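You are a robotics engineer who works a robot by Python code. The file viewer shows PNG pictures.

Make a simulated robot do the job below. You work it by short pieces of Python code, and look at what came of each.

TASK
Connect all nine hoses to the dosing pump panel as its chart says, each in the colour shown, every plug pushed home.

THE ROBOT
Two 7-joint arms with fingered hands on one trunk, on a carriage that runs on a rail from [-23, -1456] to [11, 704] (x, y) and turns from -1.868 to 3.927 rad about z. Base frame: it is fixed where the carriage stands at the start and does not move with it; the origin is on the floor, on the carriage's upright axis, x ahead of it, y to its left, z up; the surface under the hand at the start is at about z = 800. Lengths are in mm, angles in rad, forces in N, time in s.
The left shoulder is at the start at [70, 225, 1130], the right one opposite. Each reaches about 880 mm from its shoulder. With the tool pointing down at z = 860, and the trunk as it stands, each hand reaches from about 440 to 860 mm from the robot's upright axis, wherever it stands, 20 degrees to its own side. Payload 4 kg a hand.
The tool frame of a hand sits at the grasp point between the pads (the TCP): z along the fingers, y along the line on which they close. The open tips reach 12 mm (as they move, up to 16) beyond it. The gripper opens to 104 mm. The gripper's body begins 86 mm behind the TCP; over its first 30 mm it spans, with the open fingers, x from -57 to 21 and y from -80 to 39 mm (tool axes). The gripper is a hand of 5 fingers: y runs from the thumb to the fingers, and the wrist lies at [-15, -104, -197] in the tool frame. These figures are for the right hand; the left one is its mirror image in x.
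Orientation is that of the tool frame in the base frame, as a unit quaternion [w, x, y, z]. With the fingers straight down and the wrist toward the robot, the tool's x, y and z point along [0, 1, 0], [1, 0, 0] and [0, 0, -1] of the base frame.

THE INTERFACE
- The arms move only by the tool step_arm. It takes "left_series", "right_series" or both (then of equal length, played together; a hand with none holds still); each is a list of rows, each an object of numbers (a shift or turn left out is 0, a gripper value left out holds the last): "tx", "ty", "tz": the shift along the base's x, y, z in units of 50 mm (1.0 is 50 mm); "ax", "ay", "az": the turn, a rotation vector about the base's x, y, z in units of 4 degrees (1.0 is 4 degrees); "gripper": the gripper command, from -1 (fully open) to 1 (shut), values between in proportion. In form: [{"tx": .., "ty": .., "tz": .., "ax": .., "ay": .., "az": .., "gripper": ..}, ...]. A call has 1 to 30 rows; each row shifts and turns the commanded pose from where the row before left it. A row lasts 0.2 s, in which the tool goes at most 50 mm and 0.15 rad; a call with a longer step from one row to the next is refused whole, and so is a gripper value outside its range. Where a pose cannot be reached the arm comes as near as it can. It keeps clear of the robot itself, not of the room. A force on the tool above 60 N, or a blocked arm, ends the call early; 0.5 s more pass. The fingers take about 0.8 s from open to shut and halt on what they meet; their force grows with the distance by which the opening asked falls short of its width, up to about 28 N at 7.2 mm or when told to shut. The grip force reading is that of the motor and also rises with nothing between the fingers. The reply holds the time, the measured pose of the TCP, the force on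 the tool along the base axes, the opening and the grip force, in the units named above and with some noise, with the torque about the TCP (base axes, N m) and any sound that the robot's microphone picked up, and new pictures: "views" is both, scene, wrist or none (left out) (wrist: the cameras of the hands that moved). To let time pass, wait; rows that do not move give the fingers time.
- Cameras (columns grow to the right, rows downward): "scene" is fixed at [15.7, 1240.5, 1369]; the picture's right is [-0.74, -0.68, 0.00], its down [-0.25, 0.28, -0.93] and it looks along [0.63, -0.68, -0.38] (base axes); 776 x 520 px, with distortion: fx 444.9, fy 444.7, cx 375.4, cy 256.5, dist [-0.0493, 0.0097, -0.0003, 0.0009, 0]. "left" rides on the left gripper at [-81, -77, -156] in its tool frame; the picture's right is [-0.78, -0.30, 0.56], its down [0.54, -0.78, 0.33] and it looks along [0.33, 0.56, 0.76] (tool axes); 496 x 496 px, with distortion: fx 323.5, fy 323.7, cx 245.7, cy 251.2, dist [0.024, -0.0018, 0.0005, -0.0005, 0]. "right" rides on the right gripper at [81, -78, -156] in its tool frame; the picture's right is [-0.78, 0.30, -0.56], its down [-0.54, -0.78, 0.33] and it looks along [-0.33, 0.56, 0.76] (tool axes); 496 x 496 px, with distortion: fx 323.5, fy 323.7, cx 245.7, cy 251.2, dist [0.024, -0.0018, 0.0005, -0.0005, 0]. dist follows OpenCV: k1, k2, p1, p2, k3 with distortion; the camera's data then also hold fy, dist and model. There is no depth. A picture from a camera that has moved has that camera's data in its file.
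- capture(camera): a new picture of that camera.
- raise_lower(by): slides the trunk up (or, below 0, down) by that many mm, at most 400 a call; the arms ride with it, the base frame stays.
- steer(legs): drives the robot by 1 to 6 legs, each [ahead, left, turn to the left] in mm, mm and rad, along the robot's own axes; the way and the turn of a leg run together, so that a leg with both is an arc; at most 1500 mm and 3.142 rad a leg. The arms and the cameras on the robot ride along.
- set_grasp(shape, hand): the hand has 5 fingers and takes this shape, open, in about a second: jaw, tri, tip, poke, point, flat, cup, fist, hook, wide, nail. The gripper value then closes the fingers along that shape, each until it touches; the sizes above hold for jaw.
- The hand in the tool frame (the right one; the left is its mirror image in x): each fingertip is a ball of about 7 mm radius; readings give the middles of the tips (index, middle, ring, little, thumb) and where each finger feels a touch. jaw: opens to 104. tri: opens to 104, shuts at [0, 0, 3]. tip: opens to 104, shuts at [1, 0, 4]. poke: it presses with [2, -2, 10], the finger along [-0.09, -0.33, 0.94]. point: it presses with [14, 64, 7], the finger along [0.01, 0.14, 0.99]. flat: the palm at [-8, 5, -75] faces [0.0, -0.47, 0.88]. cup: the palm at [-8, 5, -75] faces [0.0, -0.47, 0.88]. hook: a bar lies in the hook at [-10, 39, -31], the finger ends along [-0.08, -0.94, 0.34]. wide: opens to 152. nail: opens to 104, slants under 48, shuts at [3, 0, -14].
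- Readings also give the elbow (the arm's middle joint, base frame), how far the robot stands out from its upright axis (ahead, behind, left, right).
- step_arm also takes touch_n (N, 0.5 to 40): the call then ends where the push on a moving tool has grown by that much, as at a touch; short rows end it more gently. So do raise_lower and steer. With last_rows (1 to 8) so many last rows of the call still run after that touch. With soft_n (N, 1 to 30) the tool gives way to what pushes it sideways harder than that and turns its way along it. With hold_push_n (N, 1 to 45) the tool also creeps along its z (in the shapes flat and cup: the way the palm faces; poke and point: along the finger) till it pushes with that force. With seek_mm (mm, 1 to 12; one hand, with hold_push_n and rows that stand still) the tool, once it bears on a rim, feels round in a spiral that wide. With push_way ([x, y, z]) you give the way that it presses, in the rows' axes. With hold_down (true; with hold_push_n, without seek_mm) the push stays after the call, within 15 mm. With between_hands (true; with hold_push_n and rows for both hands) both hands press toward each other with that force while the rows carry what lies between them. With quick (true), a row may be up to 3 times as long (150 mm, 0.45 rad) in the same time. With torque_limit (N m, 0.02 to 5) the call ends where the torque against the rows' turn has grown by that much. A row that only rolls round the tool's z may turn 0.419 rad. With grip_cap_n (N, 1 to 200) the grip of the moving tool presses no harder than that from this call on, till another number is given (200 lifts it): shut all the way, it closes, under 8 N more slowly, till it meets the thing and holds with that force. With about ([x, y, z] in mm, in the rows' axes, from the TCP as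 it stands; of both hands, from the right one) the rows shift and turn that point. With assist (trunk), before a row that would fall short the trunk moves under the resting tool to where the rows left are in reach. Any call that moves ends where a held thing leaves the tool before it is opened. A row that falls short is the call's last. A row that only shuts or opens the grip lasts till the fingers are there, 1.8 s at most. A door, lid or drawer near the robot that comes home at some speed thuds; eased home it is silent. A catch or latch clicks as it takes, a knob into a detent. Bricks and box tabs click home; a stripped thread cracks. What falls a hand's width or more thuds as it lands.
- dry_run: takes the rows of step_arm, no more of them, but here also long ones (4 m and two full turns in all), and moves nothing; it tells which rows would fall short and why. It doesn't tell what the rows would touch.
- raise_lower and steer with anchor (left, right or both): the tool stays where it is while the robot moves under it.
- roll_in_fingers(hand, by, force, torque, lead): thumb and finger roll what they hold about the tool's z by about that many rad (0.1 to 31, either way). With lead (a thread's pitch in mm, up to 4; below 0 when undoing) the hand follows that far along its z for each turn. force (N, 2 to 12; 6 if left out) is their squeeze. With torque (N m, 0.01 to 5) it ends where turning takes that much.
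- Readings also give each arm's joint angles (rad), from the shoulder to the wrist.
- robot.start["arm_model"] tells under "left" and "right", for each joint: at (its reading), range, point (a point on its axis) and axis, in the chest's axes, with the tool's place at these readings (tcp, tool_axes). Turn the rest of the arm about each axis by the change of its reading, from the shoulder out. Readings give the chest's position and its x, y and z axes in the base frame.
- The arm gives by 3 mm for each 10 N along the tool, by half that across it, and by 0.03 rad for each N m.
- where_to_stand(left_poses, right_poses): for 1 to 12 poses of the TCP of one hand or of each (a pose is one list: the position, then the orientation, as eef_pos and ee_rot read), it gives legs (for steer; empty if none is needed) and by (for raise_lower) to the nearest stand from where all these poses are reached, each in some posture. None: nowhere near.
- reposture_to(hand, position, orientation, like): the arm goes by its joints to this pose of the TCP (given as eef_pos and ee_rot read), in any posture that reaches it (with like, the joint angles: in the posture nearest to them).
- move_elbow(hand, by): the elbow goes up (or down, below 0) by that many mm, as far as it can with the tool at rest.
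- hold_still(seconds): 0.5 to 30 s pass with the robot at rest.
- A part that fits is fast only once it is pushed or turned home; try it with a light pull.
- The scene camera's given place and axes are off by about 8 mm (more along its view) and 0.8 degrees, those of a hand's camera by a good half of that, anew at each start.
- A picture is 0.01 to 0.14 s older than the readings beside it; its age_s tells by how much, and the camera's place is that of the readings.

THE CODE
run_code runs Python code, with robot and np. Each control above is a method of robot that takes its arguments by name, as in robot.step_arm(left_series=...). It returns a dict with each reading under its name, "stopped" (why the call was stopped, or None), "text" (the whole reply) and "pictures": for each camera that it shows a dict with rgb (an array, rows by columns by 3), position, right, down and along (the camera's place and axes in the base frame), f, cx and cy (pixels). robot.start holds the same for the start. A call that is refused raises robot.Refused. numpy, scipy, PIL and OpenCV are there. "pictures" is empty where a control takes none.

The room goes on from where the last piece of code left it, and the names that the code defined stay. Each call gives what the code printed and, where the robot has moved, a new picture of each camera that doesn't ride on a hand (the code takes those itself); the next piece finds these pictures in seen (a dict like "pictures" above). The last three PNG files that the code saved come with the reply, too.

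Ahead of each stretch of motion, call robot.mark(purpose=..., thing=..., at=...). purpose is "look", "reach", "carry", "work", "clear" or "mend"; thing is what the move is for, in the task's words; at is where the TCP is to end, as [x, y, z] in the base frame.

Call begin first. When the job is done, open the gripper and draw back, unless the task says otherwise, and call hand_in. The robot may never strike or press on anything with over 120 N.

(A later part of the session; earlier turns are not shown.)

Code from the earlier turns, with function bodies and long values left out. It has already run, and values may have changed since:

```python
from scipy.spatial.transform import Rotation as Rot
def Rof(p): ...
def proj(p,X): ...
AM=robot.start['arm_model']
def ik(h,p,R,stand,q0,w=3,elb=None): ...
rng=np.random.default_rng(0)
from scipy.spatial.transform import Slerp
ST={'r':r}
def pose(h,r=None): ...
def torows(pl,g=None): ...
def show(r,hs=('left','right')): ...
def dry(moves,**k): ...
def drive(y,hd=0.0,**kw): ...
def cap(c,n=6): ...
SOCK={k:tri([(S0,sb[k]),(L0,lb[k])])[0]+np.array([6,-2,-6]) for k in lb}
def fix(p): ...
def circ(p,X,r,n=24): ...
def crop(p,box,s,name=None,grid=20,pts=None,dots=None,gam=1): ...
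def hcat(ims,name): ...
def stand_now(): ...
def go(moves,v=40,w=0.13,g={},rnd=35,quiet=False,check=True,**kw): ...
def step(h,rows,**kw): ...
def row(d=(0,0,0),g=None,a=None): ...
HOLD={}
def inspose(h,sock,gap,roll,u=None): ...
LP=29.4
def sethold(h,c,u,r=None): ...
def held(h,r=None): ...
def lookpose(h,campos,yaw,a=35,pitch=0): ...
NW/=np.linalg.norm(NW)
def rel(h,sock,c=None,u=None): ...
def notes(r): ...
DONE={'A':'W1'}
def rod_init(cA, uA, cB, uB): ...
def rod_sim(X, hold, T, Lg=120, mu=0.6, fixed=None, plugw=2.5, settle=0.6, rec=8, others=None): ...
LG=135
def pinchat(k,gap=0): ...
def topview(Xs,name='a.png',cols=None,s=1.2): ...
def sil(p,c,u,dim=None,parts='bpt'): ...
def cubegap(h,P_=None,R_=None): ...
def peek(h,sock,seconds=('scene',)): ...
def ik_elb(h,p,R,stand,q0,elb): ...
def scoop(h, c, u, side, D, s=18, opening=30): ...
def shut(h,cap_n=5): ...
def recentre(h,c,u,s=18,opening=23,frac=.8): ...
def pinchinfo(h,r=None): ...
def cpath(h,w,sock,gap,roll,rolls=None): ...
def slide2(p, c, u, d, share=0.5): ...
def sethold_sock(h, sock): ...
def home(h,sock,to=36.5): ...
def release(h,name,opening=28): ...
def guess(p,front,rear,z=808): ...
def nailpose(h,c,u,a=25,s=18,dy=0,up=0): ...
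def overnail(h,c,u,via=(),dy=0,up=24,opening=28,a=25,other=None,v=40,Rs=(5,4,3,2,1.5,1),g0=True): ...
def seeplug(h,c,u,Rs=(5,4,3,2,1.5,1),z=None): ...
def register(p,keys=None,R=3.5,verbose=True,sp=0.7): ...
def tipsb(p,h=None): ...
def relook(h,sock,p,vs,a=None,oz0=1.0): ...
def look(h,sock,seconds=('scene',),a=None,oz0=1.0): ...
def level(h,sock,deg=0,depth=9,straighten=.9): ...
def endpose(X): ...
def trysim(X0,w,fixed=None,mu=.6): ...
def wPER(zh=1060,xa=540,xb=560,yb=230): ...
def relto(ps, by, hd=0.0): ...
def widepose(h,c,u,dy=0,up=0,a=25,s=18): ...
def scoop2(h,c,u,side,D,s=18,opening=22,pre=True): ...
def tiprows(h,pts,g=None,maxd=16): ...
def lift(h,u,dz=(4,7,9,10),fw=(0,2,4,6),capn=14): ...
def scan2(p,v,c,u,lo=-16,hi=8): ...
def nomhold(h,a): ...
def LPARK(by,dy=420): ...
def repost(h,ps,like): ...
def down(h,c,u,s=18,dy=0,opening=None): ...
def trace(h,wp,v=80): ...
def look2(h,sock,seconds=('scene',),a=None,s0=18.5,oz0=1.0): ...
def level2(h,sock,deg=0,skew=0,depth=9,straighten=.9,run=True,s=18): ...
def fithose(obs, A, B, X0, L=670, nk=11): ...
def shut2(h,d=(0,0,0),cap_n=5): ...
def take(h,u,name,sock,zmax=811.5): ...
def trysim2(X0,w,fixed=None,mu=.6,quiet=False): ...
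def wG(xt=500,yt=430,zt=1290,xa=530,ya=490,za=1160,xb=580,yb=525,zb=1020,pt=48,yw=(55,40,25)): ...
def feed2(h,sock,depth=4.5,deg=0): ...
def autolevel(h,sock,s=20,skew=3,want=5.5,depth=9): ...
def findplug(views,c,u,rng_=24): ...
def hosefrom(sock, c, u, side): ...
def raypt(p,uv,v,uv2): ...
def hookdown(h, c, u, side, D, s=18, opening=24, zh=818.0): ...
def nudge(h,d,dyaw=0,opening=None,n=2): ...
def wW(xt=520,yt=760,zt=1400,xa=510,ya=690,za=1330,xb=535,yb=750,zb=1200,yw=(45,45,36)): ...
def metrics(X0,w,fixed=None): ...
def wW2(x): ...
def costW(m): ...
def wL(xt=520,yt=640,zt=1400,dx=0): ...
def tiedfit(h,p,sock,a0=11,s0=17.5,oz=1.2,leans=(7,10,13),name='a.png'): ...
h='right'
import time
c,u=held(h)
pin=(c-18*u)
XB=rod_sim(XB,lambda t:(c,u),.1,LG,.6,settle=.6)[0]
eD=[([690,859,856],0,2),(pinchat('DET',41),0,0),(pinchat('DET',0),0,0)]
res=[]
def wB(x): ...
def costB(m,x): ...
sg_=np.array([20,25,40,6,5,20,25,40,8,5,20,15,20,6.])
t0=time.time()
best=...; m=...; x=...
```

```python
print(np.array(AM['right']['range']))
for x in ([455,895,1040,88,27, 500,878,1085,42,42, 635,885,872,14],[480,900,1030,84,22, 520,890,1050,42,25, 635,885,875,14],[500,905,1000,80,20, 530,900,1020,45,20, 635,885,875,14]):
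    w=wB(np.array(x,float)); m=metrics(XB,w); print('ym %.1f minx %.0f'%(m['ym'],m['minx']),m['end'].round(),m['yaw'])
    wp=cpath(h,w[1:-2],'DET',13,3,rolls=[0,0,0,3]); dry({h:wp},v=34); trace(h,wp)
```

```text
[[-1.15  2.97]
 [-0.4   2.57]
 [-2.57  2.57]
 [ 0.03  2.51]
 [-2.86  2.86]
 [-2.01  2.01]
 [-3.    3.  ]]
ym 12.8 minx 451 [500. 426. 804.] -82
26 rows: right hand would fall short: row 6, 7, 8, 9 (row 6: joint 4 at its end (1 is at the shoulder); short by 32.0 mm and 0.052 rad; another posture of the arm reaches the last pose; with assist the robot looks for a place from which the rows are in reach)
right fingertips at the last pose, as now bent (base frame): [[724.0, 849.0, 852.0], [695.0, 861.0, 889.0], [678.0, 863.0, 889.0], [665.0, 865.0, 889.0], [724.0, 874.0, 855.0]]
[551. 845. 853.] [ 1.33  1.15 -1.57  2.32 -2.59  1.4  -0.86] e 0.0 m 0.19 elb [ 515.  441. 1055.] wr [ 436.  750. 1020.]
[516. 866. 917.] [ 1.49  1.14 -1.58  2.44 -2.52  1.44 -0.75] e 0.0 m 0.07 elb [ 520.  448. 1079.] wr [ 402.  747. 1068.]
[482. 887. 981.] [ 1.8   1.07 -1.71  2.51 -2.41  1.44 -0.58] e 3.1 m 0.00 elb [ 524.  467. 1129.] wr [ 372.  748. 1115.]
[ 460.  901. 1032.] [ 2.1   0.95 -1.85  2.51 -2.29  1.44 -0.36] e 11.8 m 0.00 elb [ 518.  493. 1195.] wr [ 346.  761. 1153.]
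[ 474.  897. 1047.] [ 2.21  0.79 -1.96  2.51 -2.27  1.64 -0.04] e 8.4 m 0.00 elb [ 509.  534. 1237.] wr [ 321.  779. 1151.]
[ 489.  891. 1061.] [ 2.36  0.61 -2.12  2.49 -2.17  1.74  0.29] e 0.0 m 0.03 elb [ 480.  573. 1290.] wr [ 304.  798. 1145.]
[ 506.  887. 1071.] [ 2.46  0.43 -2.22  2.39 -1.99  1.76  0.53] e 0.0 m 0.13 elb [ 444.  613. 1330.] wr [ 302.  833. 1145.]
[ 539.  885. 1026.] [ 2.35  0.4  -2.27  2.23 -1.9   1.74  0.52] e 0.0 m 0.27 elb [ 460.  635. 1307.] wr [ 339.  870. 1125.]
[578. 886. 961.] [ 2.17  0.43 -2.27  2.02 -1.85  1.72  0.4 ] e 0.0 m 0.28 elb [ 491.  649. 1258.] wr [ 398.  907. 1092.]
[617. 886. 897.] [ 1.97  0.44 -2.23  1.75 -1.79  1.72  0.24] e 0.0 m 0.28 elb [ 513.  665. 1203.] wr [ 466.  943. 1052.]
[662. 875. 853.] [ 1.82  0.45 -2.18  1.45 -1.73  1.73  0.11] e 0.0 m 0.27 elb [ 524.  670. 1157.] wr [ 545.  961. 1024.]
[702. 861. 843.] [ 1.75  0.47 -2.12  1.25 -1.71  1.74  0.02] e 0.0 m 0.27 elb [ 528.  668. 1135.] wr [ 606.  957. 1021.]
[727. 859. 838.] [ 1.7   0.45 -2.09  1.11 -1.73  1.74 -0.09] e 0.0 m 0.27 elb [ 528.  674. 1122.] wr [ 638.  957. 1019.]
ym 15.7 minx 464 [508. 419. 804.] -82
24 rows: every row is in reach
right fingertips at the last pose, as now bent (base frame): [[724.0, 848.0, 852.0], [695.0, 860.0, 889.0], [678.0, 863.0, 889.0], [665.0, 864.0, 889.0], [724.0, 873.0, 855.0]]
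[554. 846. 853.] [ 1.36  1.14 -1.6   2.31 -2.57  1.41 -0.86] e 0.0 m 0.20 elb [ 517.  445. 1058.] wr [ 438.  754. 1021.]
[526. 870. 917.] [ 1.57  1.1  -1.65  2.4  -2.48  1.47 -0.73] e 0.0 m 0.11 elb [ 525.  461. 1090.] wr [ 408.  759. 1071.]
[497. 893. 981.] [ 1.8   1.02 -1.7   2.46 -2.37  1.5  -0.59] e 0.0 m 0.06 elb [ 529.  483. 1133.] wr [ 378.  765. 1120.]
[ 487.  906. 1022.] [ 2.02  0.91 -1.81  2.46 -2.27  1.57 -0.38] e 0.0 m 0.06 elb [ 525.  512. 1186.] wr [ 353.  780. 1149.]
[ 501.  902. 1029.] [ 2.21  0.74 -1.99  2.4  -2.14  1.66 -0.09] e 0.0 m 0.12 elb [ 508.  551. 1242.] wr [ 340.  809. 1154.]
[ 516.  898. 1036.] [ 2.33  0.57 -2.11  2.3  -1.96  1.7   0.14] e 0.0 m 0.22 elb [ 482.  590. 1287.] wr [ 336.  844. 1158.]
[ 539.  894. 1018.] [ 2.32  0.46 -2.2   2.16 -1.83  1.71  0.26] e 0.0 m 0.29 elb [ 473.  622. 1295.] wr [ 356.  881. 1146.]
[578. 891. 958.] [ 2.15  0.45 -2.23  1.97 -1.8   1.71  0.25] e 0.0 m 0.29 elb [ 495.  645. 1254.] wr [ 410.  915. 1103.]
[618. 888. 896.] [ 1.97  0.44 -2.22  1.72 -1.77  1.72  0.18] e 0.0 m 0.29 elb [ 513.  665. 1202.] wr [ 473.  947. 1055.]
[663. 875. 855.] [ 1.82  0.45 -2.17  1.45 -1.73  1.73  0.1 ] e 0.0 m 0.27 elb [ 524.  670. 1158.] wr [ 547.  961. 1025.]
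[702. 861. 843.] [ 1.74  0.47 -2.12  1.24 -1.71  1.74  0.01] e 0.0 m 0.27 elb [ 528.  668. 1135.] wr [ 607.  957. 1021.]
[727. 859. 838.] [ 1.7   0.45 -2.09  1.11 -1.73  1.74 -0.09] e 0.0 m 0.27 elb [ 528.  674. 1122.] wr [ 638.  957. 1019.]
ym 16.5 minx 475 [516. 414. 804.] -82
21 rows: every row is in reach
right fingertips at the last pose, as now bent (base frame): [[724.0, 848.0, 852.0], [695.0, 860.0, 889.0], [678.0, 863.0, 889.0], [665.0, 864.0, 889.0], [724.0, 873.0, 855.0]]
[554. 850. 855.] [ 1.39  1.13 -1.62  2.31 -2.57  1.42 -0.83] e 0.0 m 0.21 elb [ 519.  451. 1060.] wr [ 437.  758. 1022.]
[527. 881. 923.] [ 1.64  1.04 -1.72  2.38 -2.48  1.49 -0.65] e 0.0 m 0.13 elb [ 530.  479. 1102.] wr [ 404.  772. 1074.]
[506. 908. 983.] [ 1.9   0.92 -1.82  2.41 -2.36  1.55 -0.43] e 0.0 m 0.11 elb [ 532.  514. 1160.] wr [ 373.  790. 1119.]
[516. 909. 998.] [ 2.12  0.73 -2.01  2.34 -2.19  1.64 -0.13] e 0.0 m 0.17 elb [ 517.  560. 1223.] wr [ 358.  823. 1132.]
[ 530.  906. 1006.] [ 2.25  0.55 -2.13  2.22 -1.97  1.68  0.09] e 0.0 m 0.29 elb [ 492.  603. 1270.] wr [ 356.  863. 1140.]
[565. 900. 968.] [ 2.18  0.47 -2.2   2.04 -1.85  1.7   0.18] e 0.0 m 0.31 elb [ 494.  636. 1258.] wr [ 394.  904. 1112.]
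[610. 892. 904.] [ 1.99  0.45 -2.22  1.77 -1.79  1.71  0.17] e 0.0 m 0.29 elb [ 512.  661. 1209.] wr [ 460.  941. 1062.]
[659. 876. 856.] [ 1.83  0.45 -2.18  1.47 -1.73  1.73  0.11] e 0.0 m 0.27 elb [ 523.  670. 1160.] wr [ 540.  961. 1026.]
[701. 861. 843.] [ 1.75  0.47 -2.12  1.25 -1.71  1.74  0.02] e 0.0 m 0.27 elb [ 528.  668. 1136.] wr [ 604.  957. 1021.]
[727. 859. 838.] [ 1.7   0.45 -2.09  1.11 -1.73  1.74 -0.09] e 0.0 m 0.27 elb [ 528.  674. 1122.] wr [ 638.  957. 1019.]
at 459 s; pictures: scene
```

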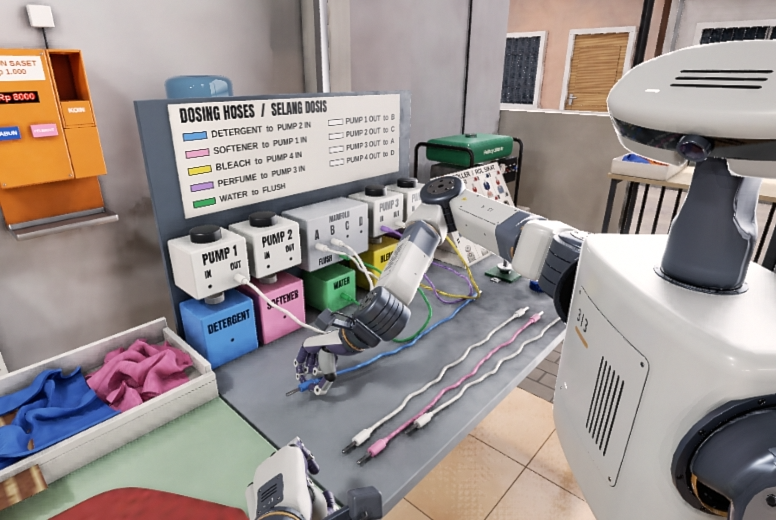

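```python
print(cap('left',1)['position'])
x=np.array([482,910,1035,84,23, 520,893,1060,42,27, 635,885,875,14.]); w=wB(x); m=metrics(XB,w); print('ym %.1f minx %.0f'%(m['ym'],m['minx']),m['end'].round(),m['yaw'])
wp=cpath(h,w[1:-2],'DET',13,3,rolls=[0,0,0,3])
robot.mark(purpose="carry",thing="blue hose",at=wp[-1][0].round().tolist())
r=go({h:wp},v=34,g={h:0},grip_cap_n=14); pinchinfo(h)
p,vs,c,u,ds=look2(h,'DET',('scene','left'))
```

```text
[ 219.6 1040.3 1014.1]
ym 14.5 minx 460 [509. 423. 804.] -81
right [727.2 858.5 837.4] F [ 0.1  1.2 -0.4] w 9.2 gf 6.7 q [ 1.74  0.45 -2.16  1.13 -1.66  1.7  -0.06] elb [ 532.  676. 1132.]
  | right_touch: [[3.0, 6.6, -14.2], -, -, -, [3.3, -8.0, -15.2]]
  | right joints allow a turn about the tool's z of: [3.142, -2.793]
  err [ 0.65 -0.48 -0.67] 0.28
  pinch: out [-0.8 -0.2] tips [  2.6  11.  -13.5] [  2.8 -13.9 -15.2] w 9.2 gf 6.7
  reg right {'DET': [0.0, -0.1], 'SOF': [0.0, 0.1]} [ 0.72  2.51  0.26 -0.68 -0.01  0.81]
[('scene', 1, None), ('left', 5, array([-0.34,  1.33, -0.75, -0.55,  0.67,  0.14]))]
  alts [(73.6, 14.6, 2.5), (73.5, 14.9, 2.5), (73.5, 14.7, 2.5), (73.4, 14.8, 2.5), (73.4, 14.8, 2.6), (73.4, 14.6, 2.6)]
tip [771.55 862.24 856.59] pitch 8.8 yaw 2.3 | lean,skew,grip,oy,oz [14.62 -4.45 17.63  1.53  2.49]
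rel [-12.47   4.92   6.34] [3.19 8.72]
scan scene 0.6 [ 7  6  8  9  8  9 11 12 11 12 12 11 11 13 13 12 11  9  8  7  8  9 10 11 11]
scan left 11.4 [ 4  4  4  4  4  6  6  9 10 13 16 19 21 21 15  9 10 12 14 14 17 19 22 26 27]
at 465 s; pictures: scene, a.png
```

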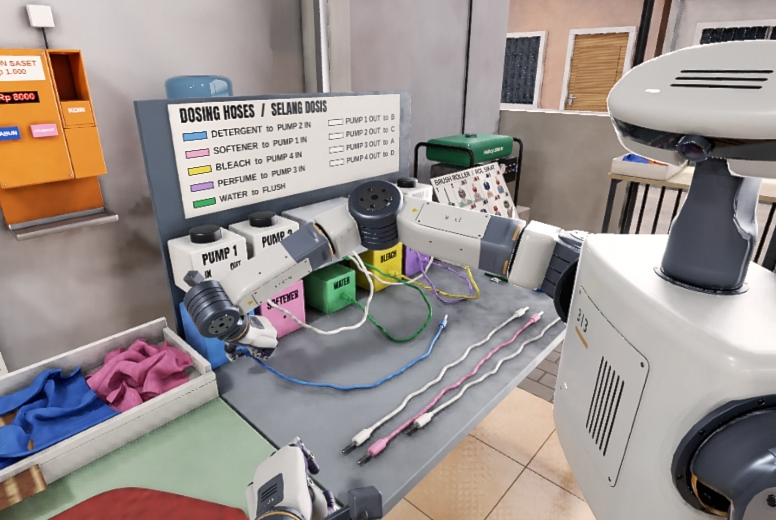

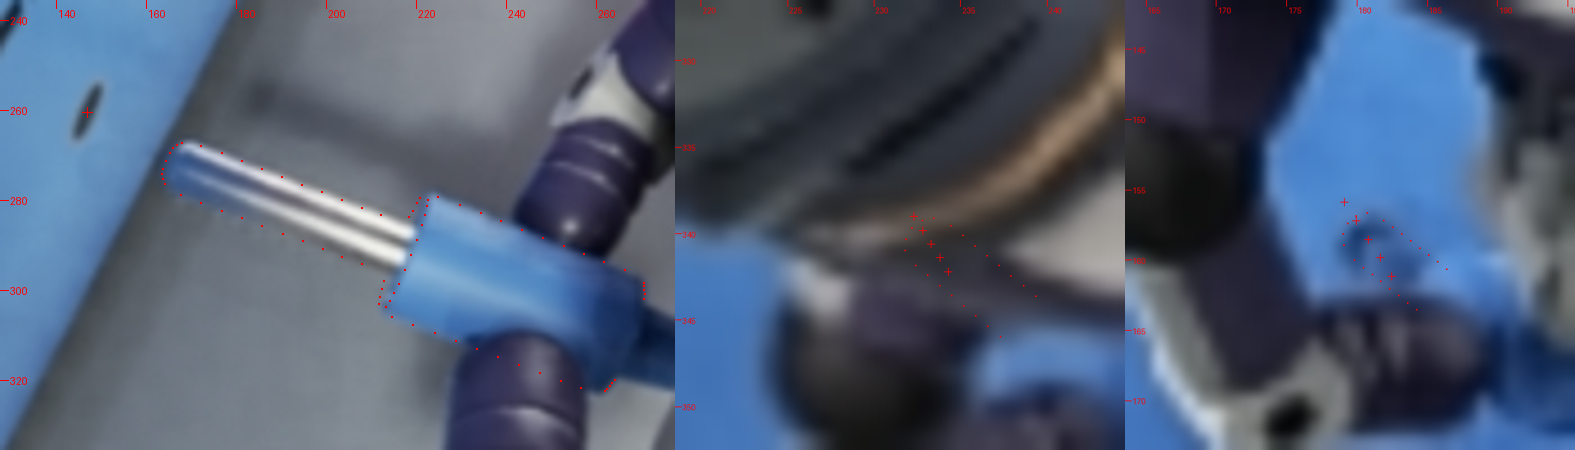

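```python
c2,u2=tiedfit(h,p,'DET',a0=15,oz=1.3,leans=(11,14,17,20),name='b.png')
v=vs[1]; m=proj(v,c+10*u)
hcat([crop(v,(m[0]-20,m[1]-16,m[0]+20,m[1]+16),20,None,5,proj(v,SOCK['DET']),sil(v,cc,uu,None,'bptc')[0]) for cc,uu in ((c,u),(c2,u2))],'a.png'); print(proj(v,SOCK['DET']))
```

```text
alts [(72.5, 15.9, 1.9), (72.4, 15.9, 1.9), (72.4, 15.9, 1.9), (72.4, 15.8, 1.9), (72.3, 15.7, 1.8), (72.1, 15.5, 1.9)]
tip [771.67 862.02 856.14] pitch 7.4 yaw 1.7 | lean,skew,grip,oy,oz [15.91 -3.73 17.7   1.18  1.88]
rel [-12.35   4.7    5.89] [2.53 7.42]
[181.14 159.37]
at 465 s; pictures: b.png, a.png
```

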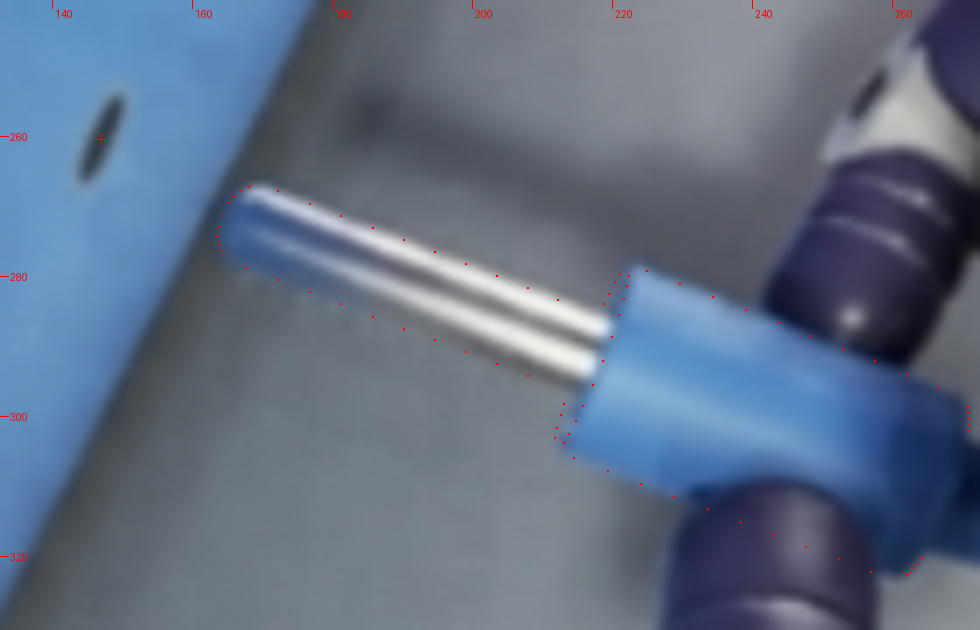

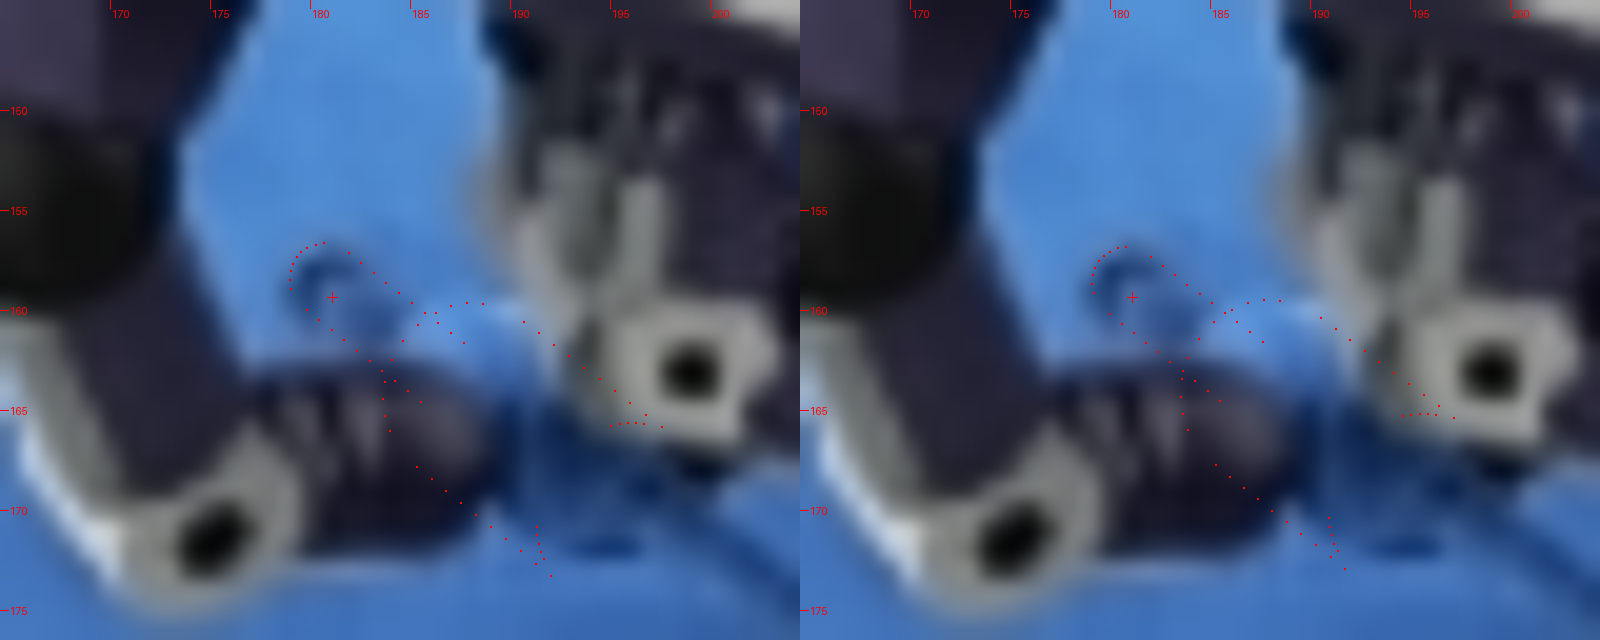

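```python
def near(h,sock,deg=0,gap=4):
    P_,R_=pose(h); c,u=held(h); tip=c+LP*u; t=HOLD[h][0]; sg=1 if h=='right' else -1; ey=np.array([-NW[1],NW[0],0]); ez=np.array([0,0,1.])
    e,_=rel(h,sock); d=(-gap-e[0])*NW; l=-e[1]*ey-e[2]*ez; pl=[]
    for a,b in ((0,0),(.45,.8),(.8,1),(1,1)):
        Ri=R_@Rot.from_rotvec([0,sg*np.radians(deg)*b,0]).as_matrix(); pl.append((tip+d*a+l*b-Ri@t,Ri))
    print('cube at depth',round(cubegap(h,pl[-1][0]+(4.5+4)*NW,pl[-1][1])[0],1))
    r=step(h,torows(pl)); print('at the hole',*rel(h,sock))
def feedin(h,sock,depth=4.5):
    e,a=rel(h,sock); ey=np.array([-NW[1],NW[0],0]); ez=np.array([0,0,1.])
    l=(-e[1]*ey-e[2]*ez)*.7; n=int(np.ceil((depth-e[0]-1.5)/2.5))
    r=step(h,[row(1.5*NW+l)]+[row((depth-e[0]-1.5)/n*NW)]*n,touch_n=2); print('fed',*rel(h,sock),r[h+'_ft_force'],notes(r),'cube',cubegap(h)[0].round(1)); return r
c1,u1=slide2(p,c2,u2,2.0,.1); sethold(h,c1,u1,p['r']); print(rel(h,'DET'))
robot.mark(purpose="work",thing="blue hose plug into DETERGENT",at=inspose(h,'DET',-29,3)[0].round().tolist())
near(h,'DET',0)
p=register(cap(h,4)); v=register(cap('left',16)); c,u=held(h); m=proj(v,c+10*u); m2=proj(p,c+12*u); T=tipsb(p,h)
hcat([crop(p,(m2[0]-55,m2[1]-40,m2[0]+55,m2[1]+40),7,None,20,proj(p,SOCK['DET']),sil(p,c,u,None,'bptc')[0]),crop(v,(m[0]-18,m[1]-14,m[0]+18,m[1]+14),20,None,5,proj(v,SOCK['DET']),np.r_[sil(v,c,u,None,'bptc')[0],circ(v,T[4],7)])],'a.png')
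```

```text
(array([-11.96,   3.96,   4.07]), array([1.71, 5.4 ]))
cube at depth 10.2
at the hole [-4.35  0.56  0.17] [1.72 5.52]
  reg right {'DET': [-0.0, -0.0], 'SOF': [0.1, 0.1]} [ 1.65  1.03  0.13 -0.42  0.04  1.36]
  reg left {'C': [-0.1, -0.2], 'D': [-0.0, 0.3], 'SOF': [0.1, -0.1], 'P2I': [-0.0, -0.1], 'P2O': [0.1, 0.0]} [-0.25  1.15 -0.69 -0.46  0.66  0.18]
at 466 s; pictures: scene, a.png
```

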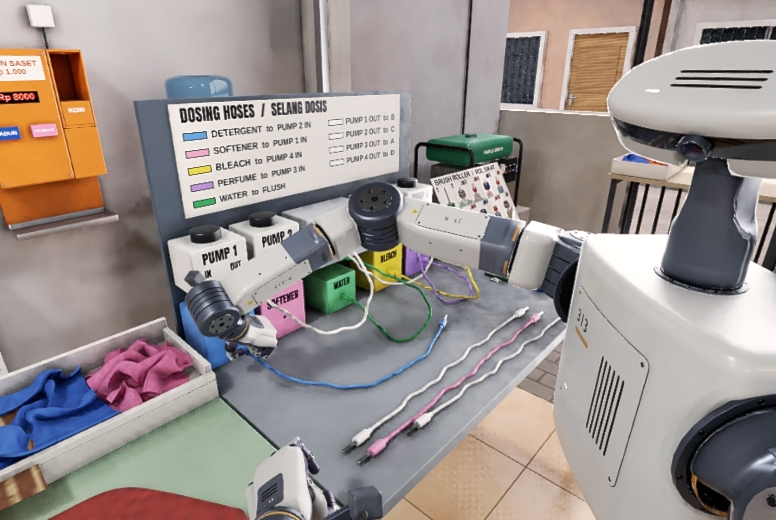

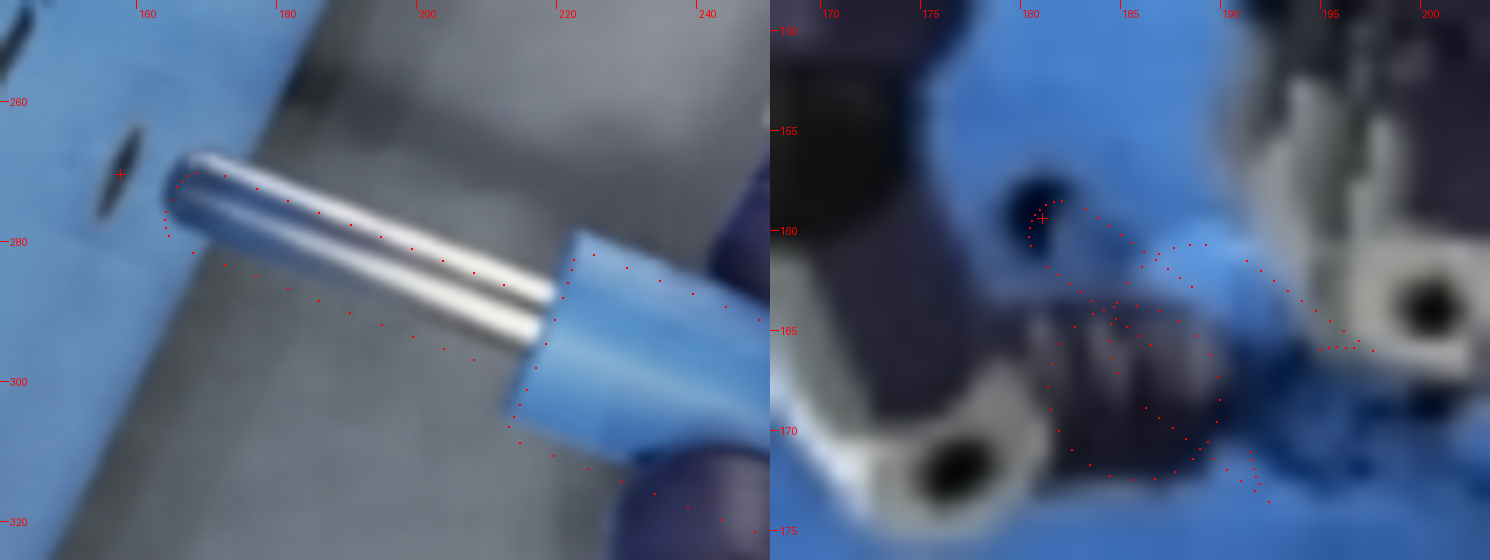

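```python
def rehold(h,p,pold,c,u):
    # the same place in the picture, by the newer registration
    A=Rof(p).T@Rof(pold) if False else None
    Ro=np.array([pold['right'],pold['down'],pold['along']]); Rn=np.array([p['right'],p['down'],p['along']])
    return p['position']+Rn.T@(Ro@(c-pold['position'])),Rn.T@(Ro@u)
c,u=held(h); ey=np.array([-NW[1],NW[0],0]); sethold(h,c-1.5*ey,u); print(rel(h,'DET'))
r=feedin(h,'DET',4.5); p=peek(h,'DET',('left',))
```

```text
(array([-4.35, -0.94,  0.17]), array([1.72, 5.52]))
fed [ 4.83  0.71 -0.93] [1.82 5.52] [-0.8, -0.5, -0.3] [] cube 10.4
at 467 s; pictures: scene, a.png
```

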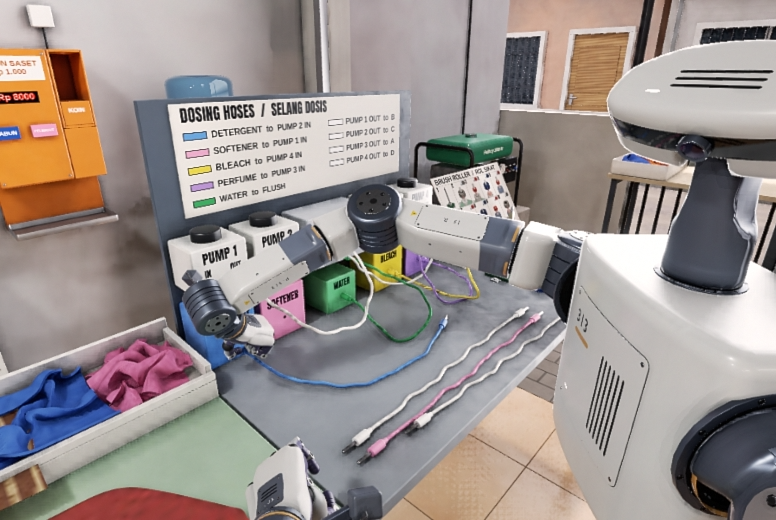

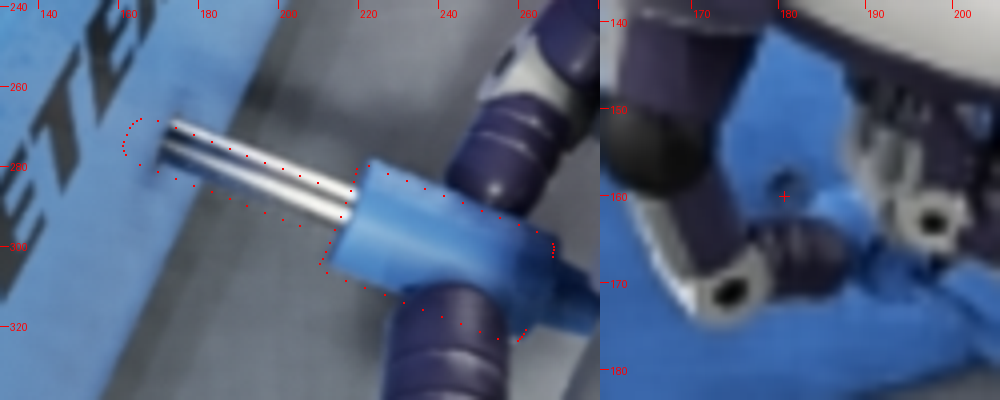

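```python
autolevel(h,'DET',s=18); o=pinchinfo(h)
if o is not None and o<2.6: print(home(h,'DET'))
p=peek(h,'DET',('left',))
```

```text
deg 7.0
cube along [np.float64(10.4), np.float64(17.7), np.float64(24.8), np.float64(31.9)] at 35: 5.9 lat [0.01 0.72 4.95]
level [ 8.51 -0.74  1.55] [-0.34  0.66] [-0.3, -0.4, -1.4] cube 31.9 []
  pinch: out [ 0.5 -0.3] tips [  2.6  11.  -13.5] [  2.8 -13.9 -15.2] w 9.2 gf 5.9
  pinch: out [ 0.5 -0.3] tips [  2.6  11.  -13.5] [  2.8 -13.9 -15.2] w 9.2 gf 5.9
  pinch: out [1.4 3. ] tips [  2.6  11.  -13.5] [ -0.2 -12.6 -17.1] w 8.7 gf 23.8
half [20.21  0.13  0.58] [-7.1, -2.1, -2.9] []
  pinch: out [1.7 1.7] tips [  2.6  11.  -13.5] [  0.2 -11.8 -15.7] w 8.4 gf 24.0
push [31.11  0.18  0.79] [-9.72, -1.09, -1.53] []
  pinch: out [2.5 1.3] tips [  2.6  11.  -13.5] [  1.  -13.6 -15.6] w 8.3 gf 24.2
push [35.23 -0.85  0.29] [-10.68, -0.6, -2.61] ['heard: snap']
pull [32.3  -0.9   1.59] [4.86, 0.52, -1.68] []
True
at 474 s; pictures: scene, a.png
```

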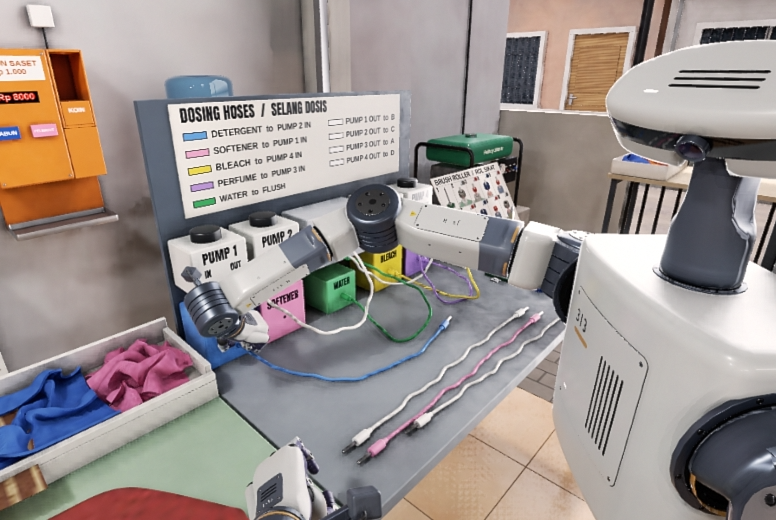

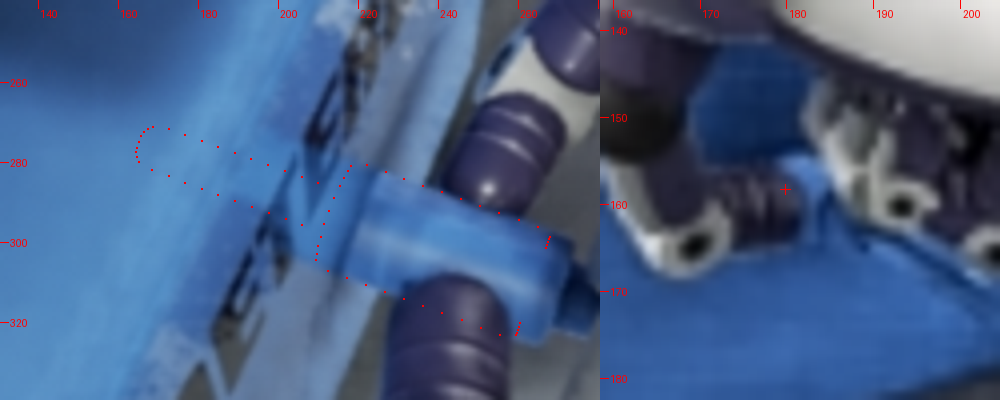

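```python
DONE['DET']='blue'; print(DONE)
v=fix(cap('scene',8)); crop(v,(400,290,470,360),10,'a.png',10)
BY=470
RR=relto(lookpose('right',[390,BY-227,1320],15),BY); RR=(RR[0]-[0,0,110],RR[1]); print(RR[0])
P_,R_=pose(h); up=-R_[:,2]
tail=[(P_+25*up-4*NW,None),(P_+55*up-55*NW+[0,18,0],None),(np.array([590,860,1010.]),None),RR]
dry({h:tail}); trace(h,tail)
print(pose('left')[0],ST['r']['left_joint angles'],ST['r']['chest position'])
cB,uB=guess(v,(443,319),(440,327)); print(cB,uB)
```

```text
{'A': 'W1', 'BLE': 'YEL', 'P4I': 'YEL', 'P3O': 'W1', 'P3I': 'PUR', 'PER': 'PUR', 'WAT': 'GRN', 'FL': 'GRN', 'P1O': 'W2', 'B': 'W2', 'DET': 'blue'}
[ 472.47  850.58 1035.75]
28 rows: every row is in reach
right fingertips at the last pose, as now bent (base frame): [[479.0, 857.0, 1048.0], [502.0, 827.0, 1078.0], [515.0, 815.0, 1075.0], [525.0, 807.0, 1072.0], [467.0, 838.0, 1050.0]]
[745. 859. 863.] [ 1.74  0.48 -2.1   1.18 -1.83  1.72 -0.04] e 0.0 m 0.28 elb [ 530.  665. 1133.] wr [ 630.  952. 1031.]
[682. 869. 900.] [ 1.9   0.45 -2.19  1.4  -1.67  1.77  0.13] e 0.0 m 0.24 elb [ 519.  666. 1181.] wr [ 567.  962. 1067.]
[633. 865. 957.] [ 2.1   0.43 -2.26  1.57 -1.5   1.81  0.21] e 0.0 m 0.20 elb [ 499.  659. 1238.] wr [ 518.  958. 1125.]
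[ 592.  860. 1006.] [ 2.26  0.41 -2.27  1.7  -1.38  1.82  0.23] e 0.0 m 0.18 elb [ 476.  646. 1282.] wr [ 473.  948. 1173.]
[ 577.  859. 1013.] [ 2.31  0.49 -2.22  1.87 -1.5   1.78  0.14] e 0.0 m 0.22 elb [ 479.  616. 1287.] wr [ 440.  916. 1180.]
[ 566.  858. 1015.] [ 2.31  0.61 -2.15  2.04 -1.66  1.75  0.01] e 0.0 m 0.26 elb [ 489.  581. 1276.] wr [ 417.  878. 1181.]
[ 554.  857. 1018.] [ 2.27  0.75 -2.06  2.17 -1.81  1.73 -0.17] e 0.0 m 0.28 elb [ 501.  542. 1252.] wr [ 404.  839. 1182.]
[ 543.  856. 1020.] [ 2.19  0.9  -1.92  2.28 -1.95  1.68 -0.4 ] e 0.0 m 0.23 elb [ 512.  502. 1215.] wr [ 400.  800. 1183.]
[ 531.  855. 1023.] [ 2.05  1.06 -1.74  2.35 -2.03  1.6  -0.67] e 0.0 m 0.16 elb [ 515.  464. 1172.] wr [ 405.  765. 1184.]
[ 519.  854. 1025.] [ 1.88  1.19 -1.53  2.38 -2.03  1.46 -0.97] e 0.0 m 0.13 elb [ 508.  431. 1135.] wr [ 418.  734. 1184.]
[ 508.  853. 1028.] [ 1.7   1.28 -1.33  2.37 -1.95  1.3  -1.28] e 0.0 m 0.14 elb [ 497.  405. 1110.] wr [ 437.  711. 1185.]
[ 496.  852. 1031.] [ 1.56  1.34 -1.19  2.32 -1.79  1.14 -1.62] e 0.0 m 0.19 elb [ 488.  389. 1096.] wr [ 461.  695. 1186.]
[ 485.  852. 1033.] [ 1.46  1.35 -1.1   2.25 -1.58  1.05 -1.98] e 0.0 m 0.26 elb [ 485.  384. 1089.] wr [ 488.  689. 1187.]
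[ 477.  851. 1035.] [ 1.35  1.33 -0.99  2.19 -1.43  1.05 -2.23] e 0.0 m 0.32 elb [ 488.  390. 1080.] wr [ 507.  691. 1188.]
[ 472.  851. 1036.] [ 1.26  1.3  -0.88  2.16 -1.37  1.09 -2.34] e 0.0 m 0.36 elb [ 492.  396. 1070.] wr [ 516.  693. 1189.]
[347.2 983.2 880.8] [0.429, 0.309, -0.333, 1.969, 1.393, -1.377, -0.098] [10.4, 702.8, 1090.0]
[543.95 422.04 808.  ] [ 0.41 -0.91  0.  ]
at 474 s; pictures: scene, a.png
```

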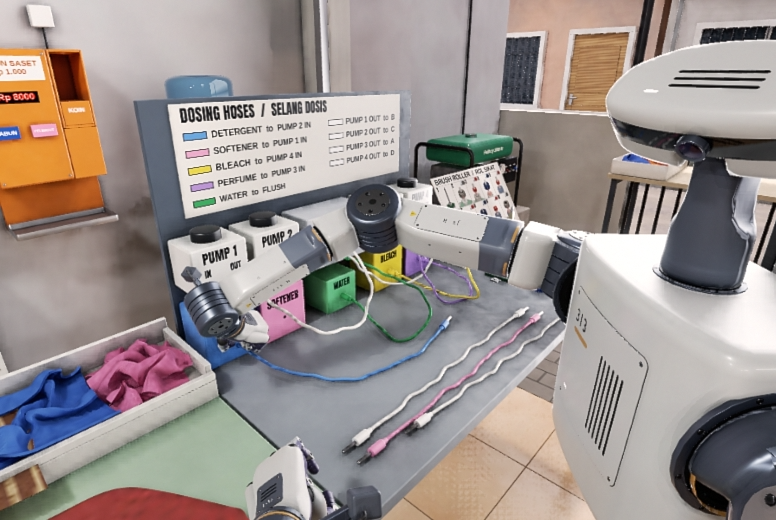

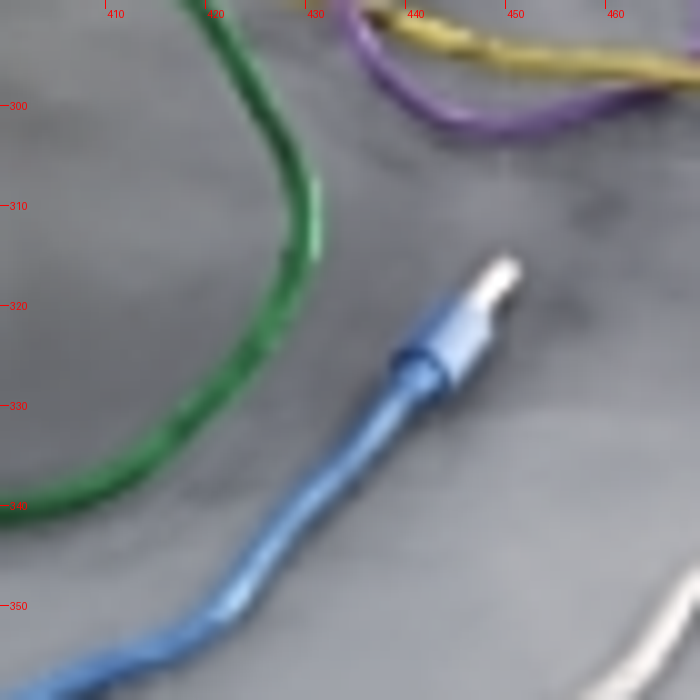

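```python
cB,uB=guess(v,(446.5,321),(441.5,327)); print(cB,uB)
wp=release(h,'blue hose',26); P_,R_=pose(h); up=-R_[:,2]
Rm=Slerp([0,1],Rot.from_matrix([R_,RR[1]]))(.2).as_matrix()
tail=[(P_+25*up-4*NW,None),(P_+55*up-55*NW+[0,18,0],None),(np.array([600,865,985.]),Rm),RR]
robot.mark(purpose="clear",thing="blue hose",at=RR[0].round().tolist())
r=go({h:tail},rnd=20,w=.145)
robot.mark(purpose="reach",thing="blue hose",at=[530,440,830])
r=robot.raise_lower(by=110); ST['r']=r; print(r['stopped'],r['chest position'],r['left_elbow'] if 'left_elbow' in r else [k for k in r if 'elb' in k])
r=drive(BY,0.); show(r,('left','right'))
pR=register(cap('right',4)); pL=register(cap('left',4)); hcat([crop(pL,(0,0,496,496),1.5,None,50),crop(pR,(0,0,496,496),1.5,None,50)],'a.png')
```

```text
[532.02 424.36 808.  ] [ 0.22 -0.98  0.  ]
right [ 471.4  852.5 1035.8] F [-0.6  0.7 -0.4] w 26.2 gf 0.1 q [ 2.29  1.33 -2.04  2.18 -1.21  0.82 -2.41] elb [ 480.  380. 1150.]
  | right joints allow a turn about the tool's z of: [5.76, -0.349]
  err [-1.07  1.92  0.05] 0.33
None [10.3, 702.0, 1201.1] [-28.4, 1095.3, 911.6]
[[-81.2742821620992, -221.02319503625694, -0.701]] [4.9, 470.8, 0.018]
left [447.2 477.6 991.1] F [ 0.4 -0.8 -0.4] w 23.5 gf 0.0 q [ 0.43  0.31 -0.33  1.97  1.4  -1.38 -0.1 ] elb [226. 795. 913.]
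right [ 459.4  296.3 1145.4] F [-0.1 -0.6 -0.6] w 26.2 gf 0.0 q [ 2.3   1.33 -2.04  2.18 -1.21  0.82 -2.41] elb [ 166.  -76. 1259.]
  reg right {'C': [-0.1, 0.0], 'D': [-0.1, 0.0], 'P4O': [0.1, 0.0], 'SOF': [-0.0, -0.2], 'P1I': [0.2, 0.0], 'P2I': [0.0, -0.0], 'P2O': [-0.0, 0.0]} [ 0.19  0.38  0.41  0.35 -0.18  2.13]
  reg left {'P4O': [-0.0, 0.0]} [-0.17 -0.46  0.55 -0.43 -0.49 -0.35]
at 484 s; pictures: scene, a.png
```

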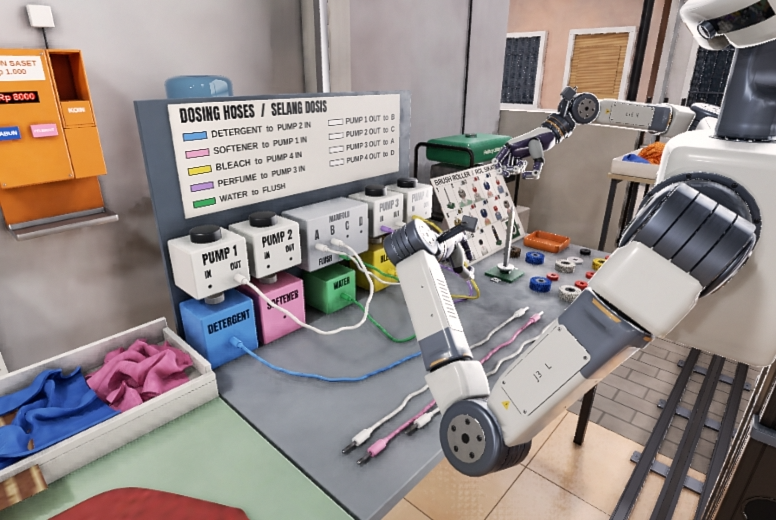

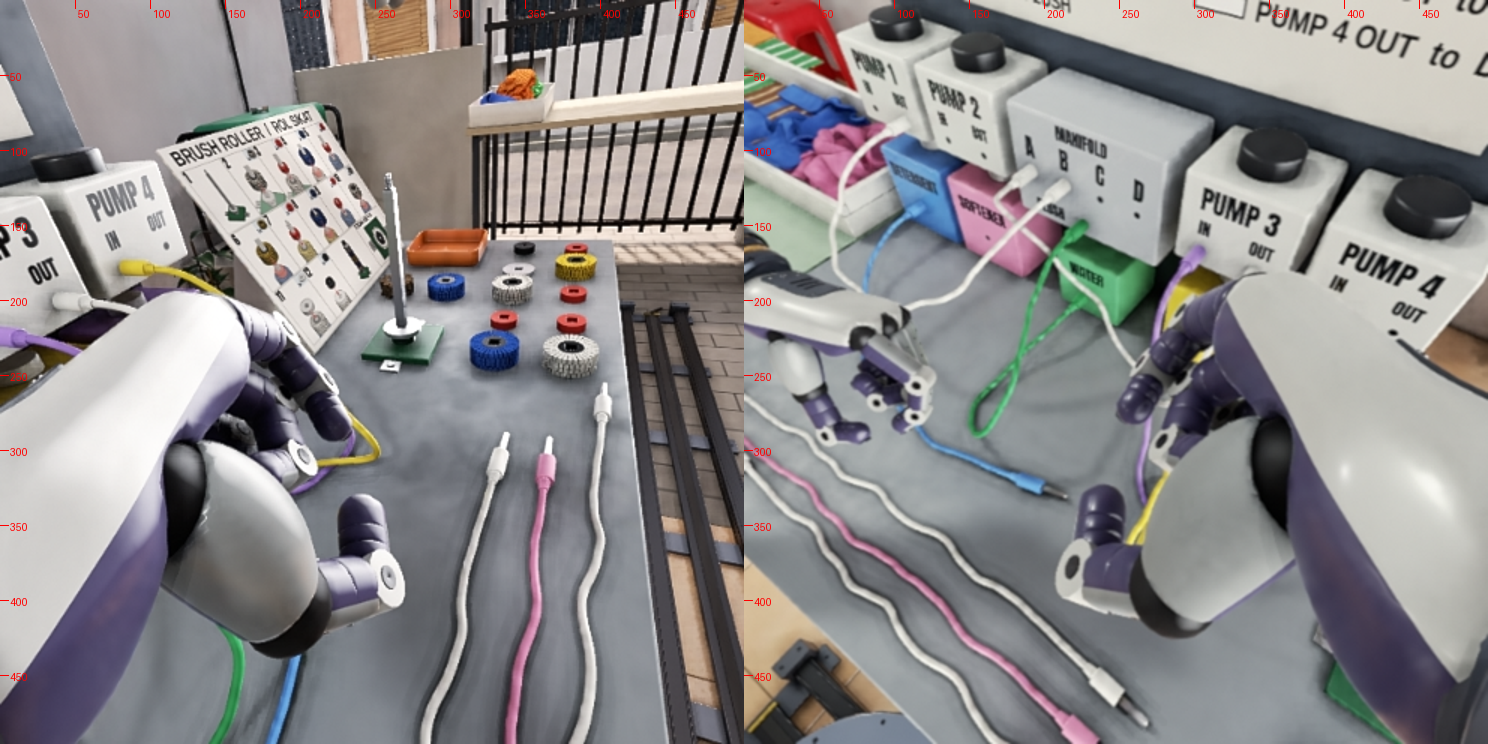

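```python
h='left'
c,u=guess(pR,((1043-744)/1.5,487/1.5),((1014-744)/1.5,478/1.5)); print(c,u)
res=findplug([pR],c,u,9); c,u=res[0],res[1]; print(c,u,np.degrees(np.arctan2(u[1],u[0])))
m=proj(pR,c); crop(pR,(m[0]-70,m[1]-110,m[0]+70,m[1]+30),6,'a.png',20,None,sil(pR,c,u,None,'bptc')[0])
crop(v,(330,270,470,360),7,'b.png',10)
```

```text
[532.46 426.89 808.  ] [ 0.27 -0.96  0.  ]
[532.16 428.57 808.  ] [ 0.24 -0.97 -0.  ] -75.86723338486811
at 484 s; pictures: a.png, b.png
```

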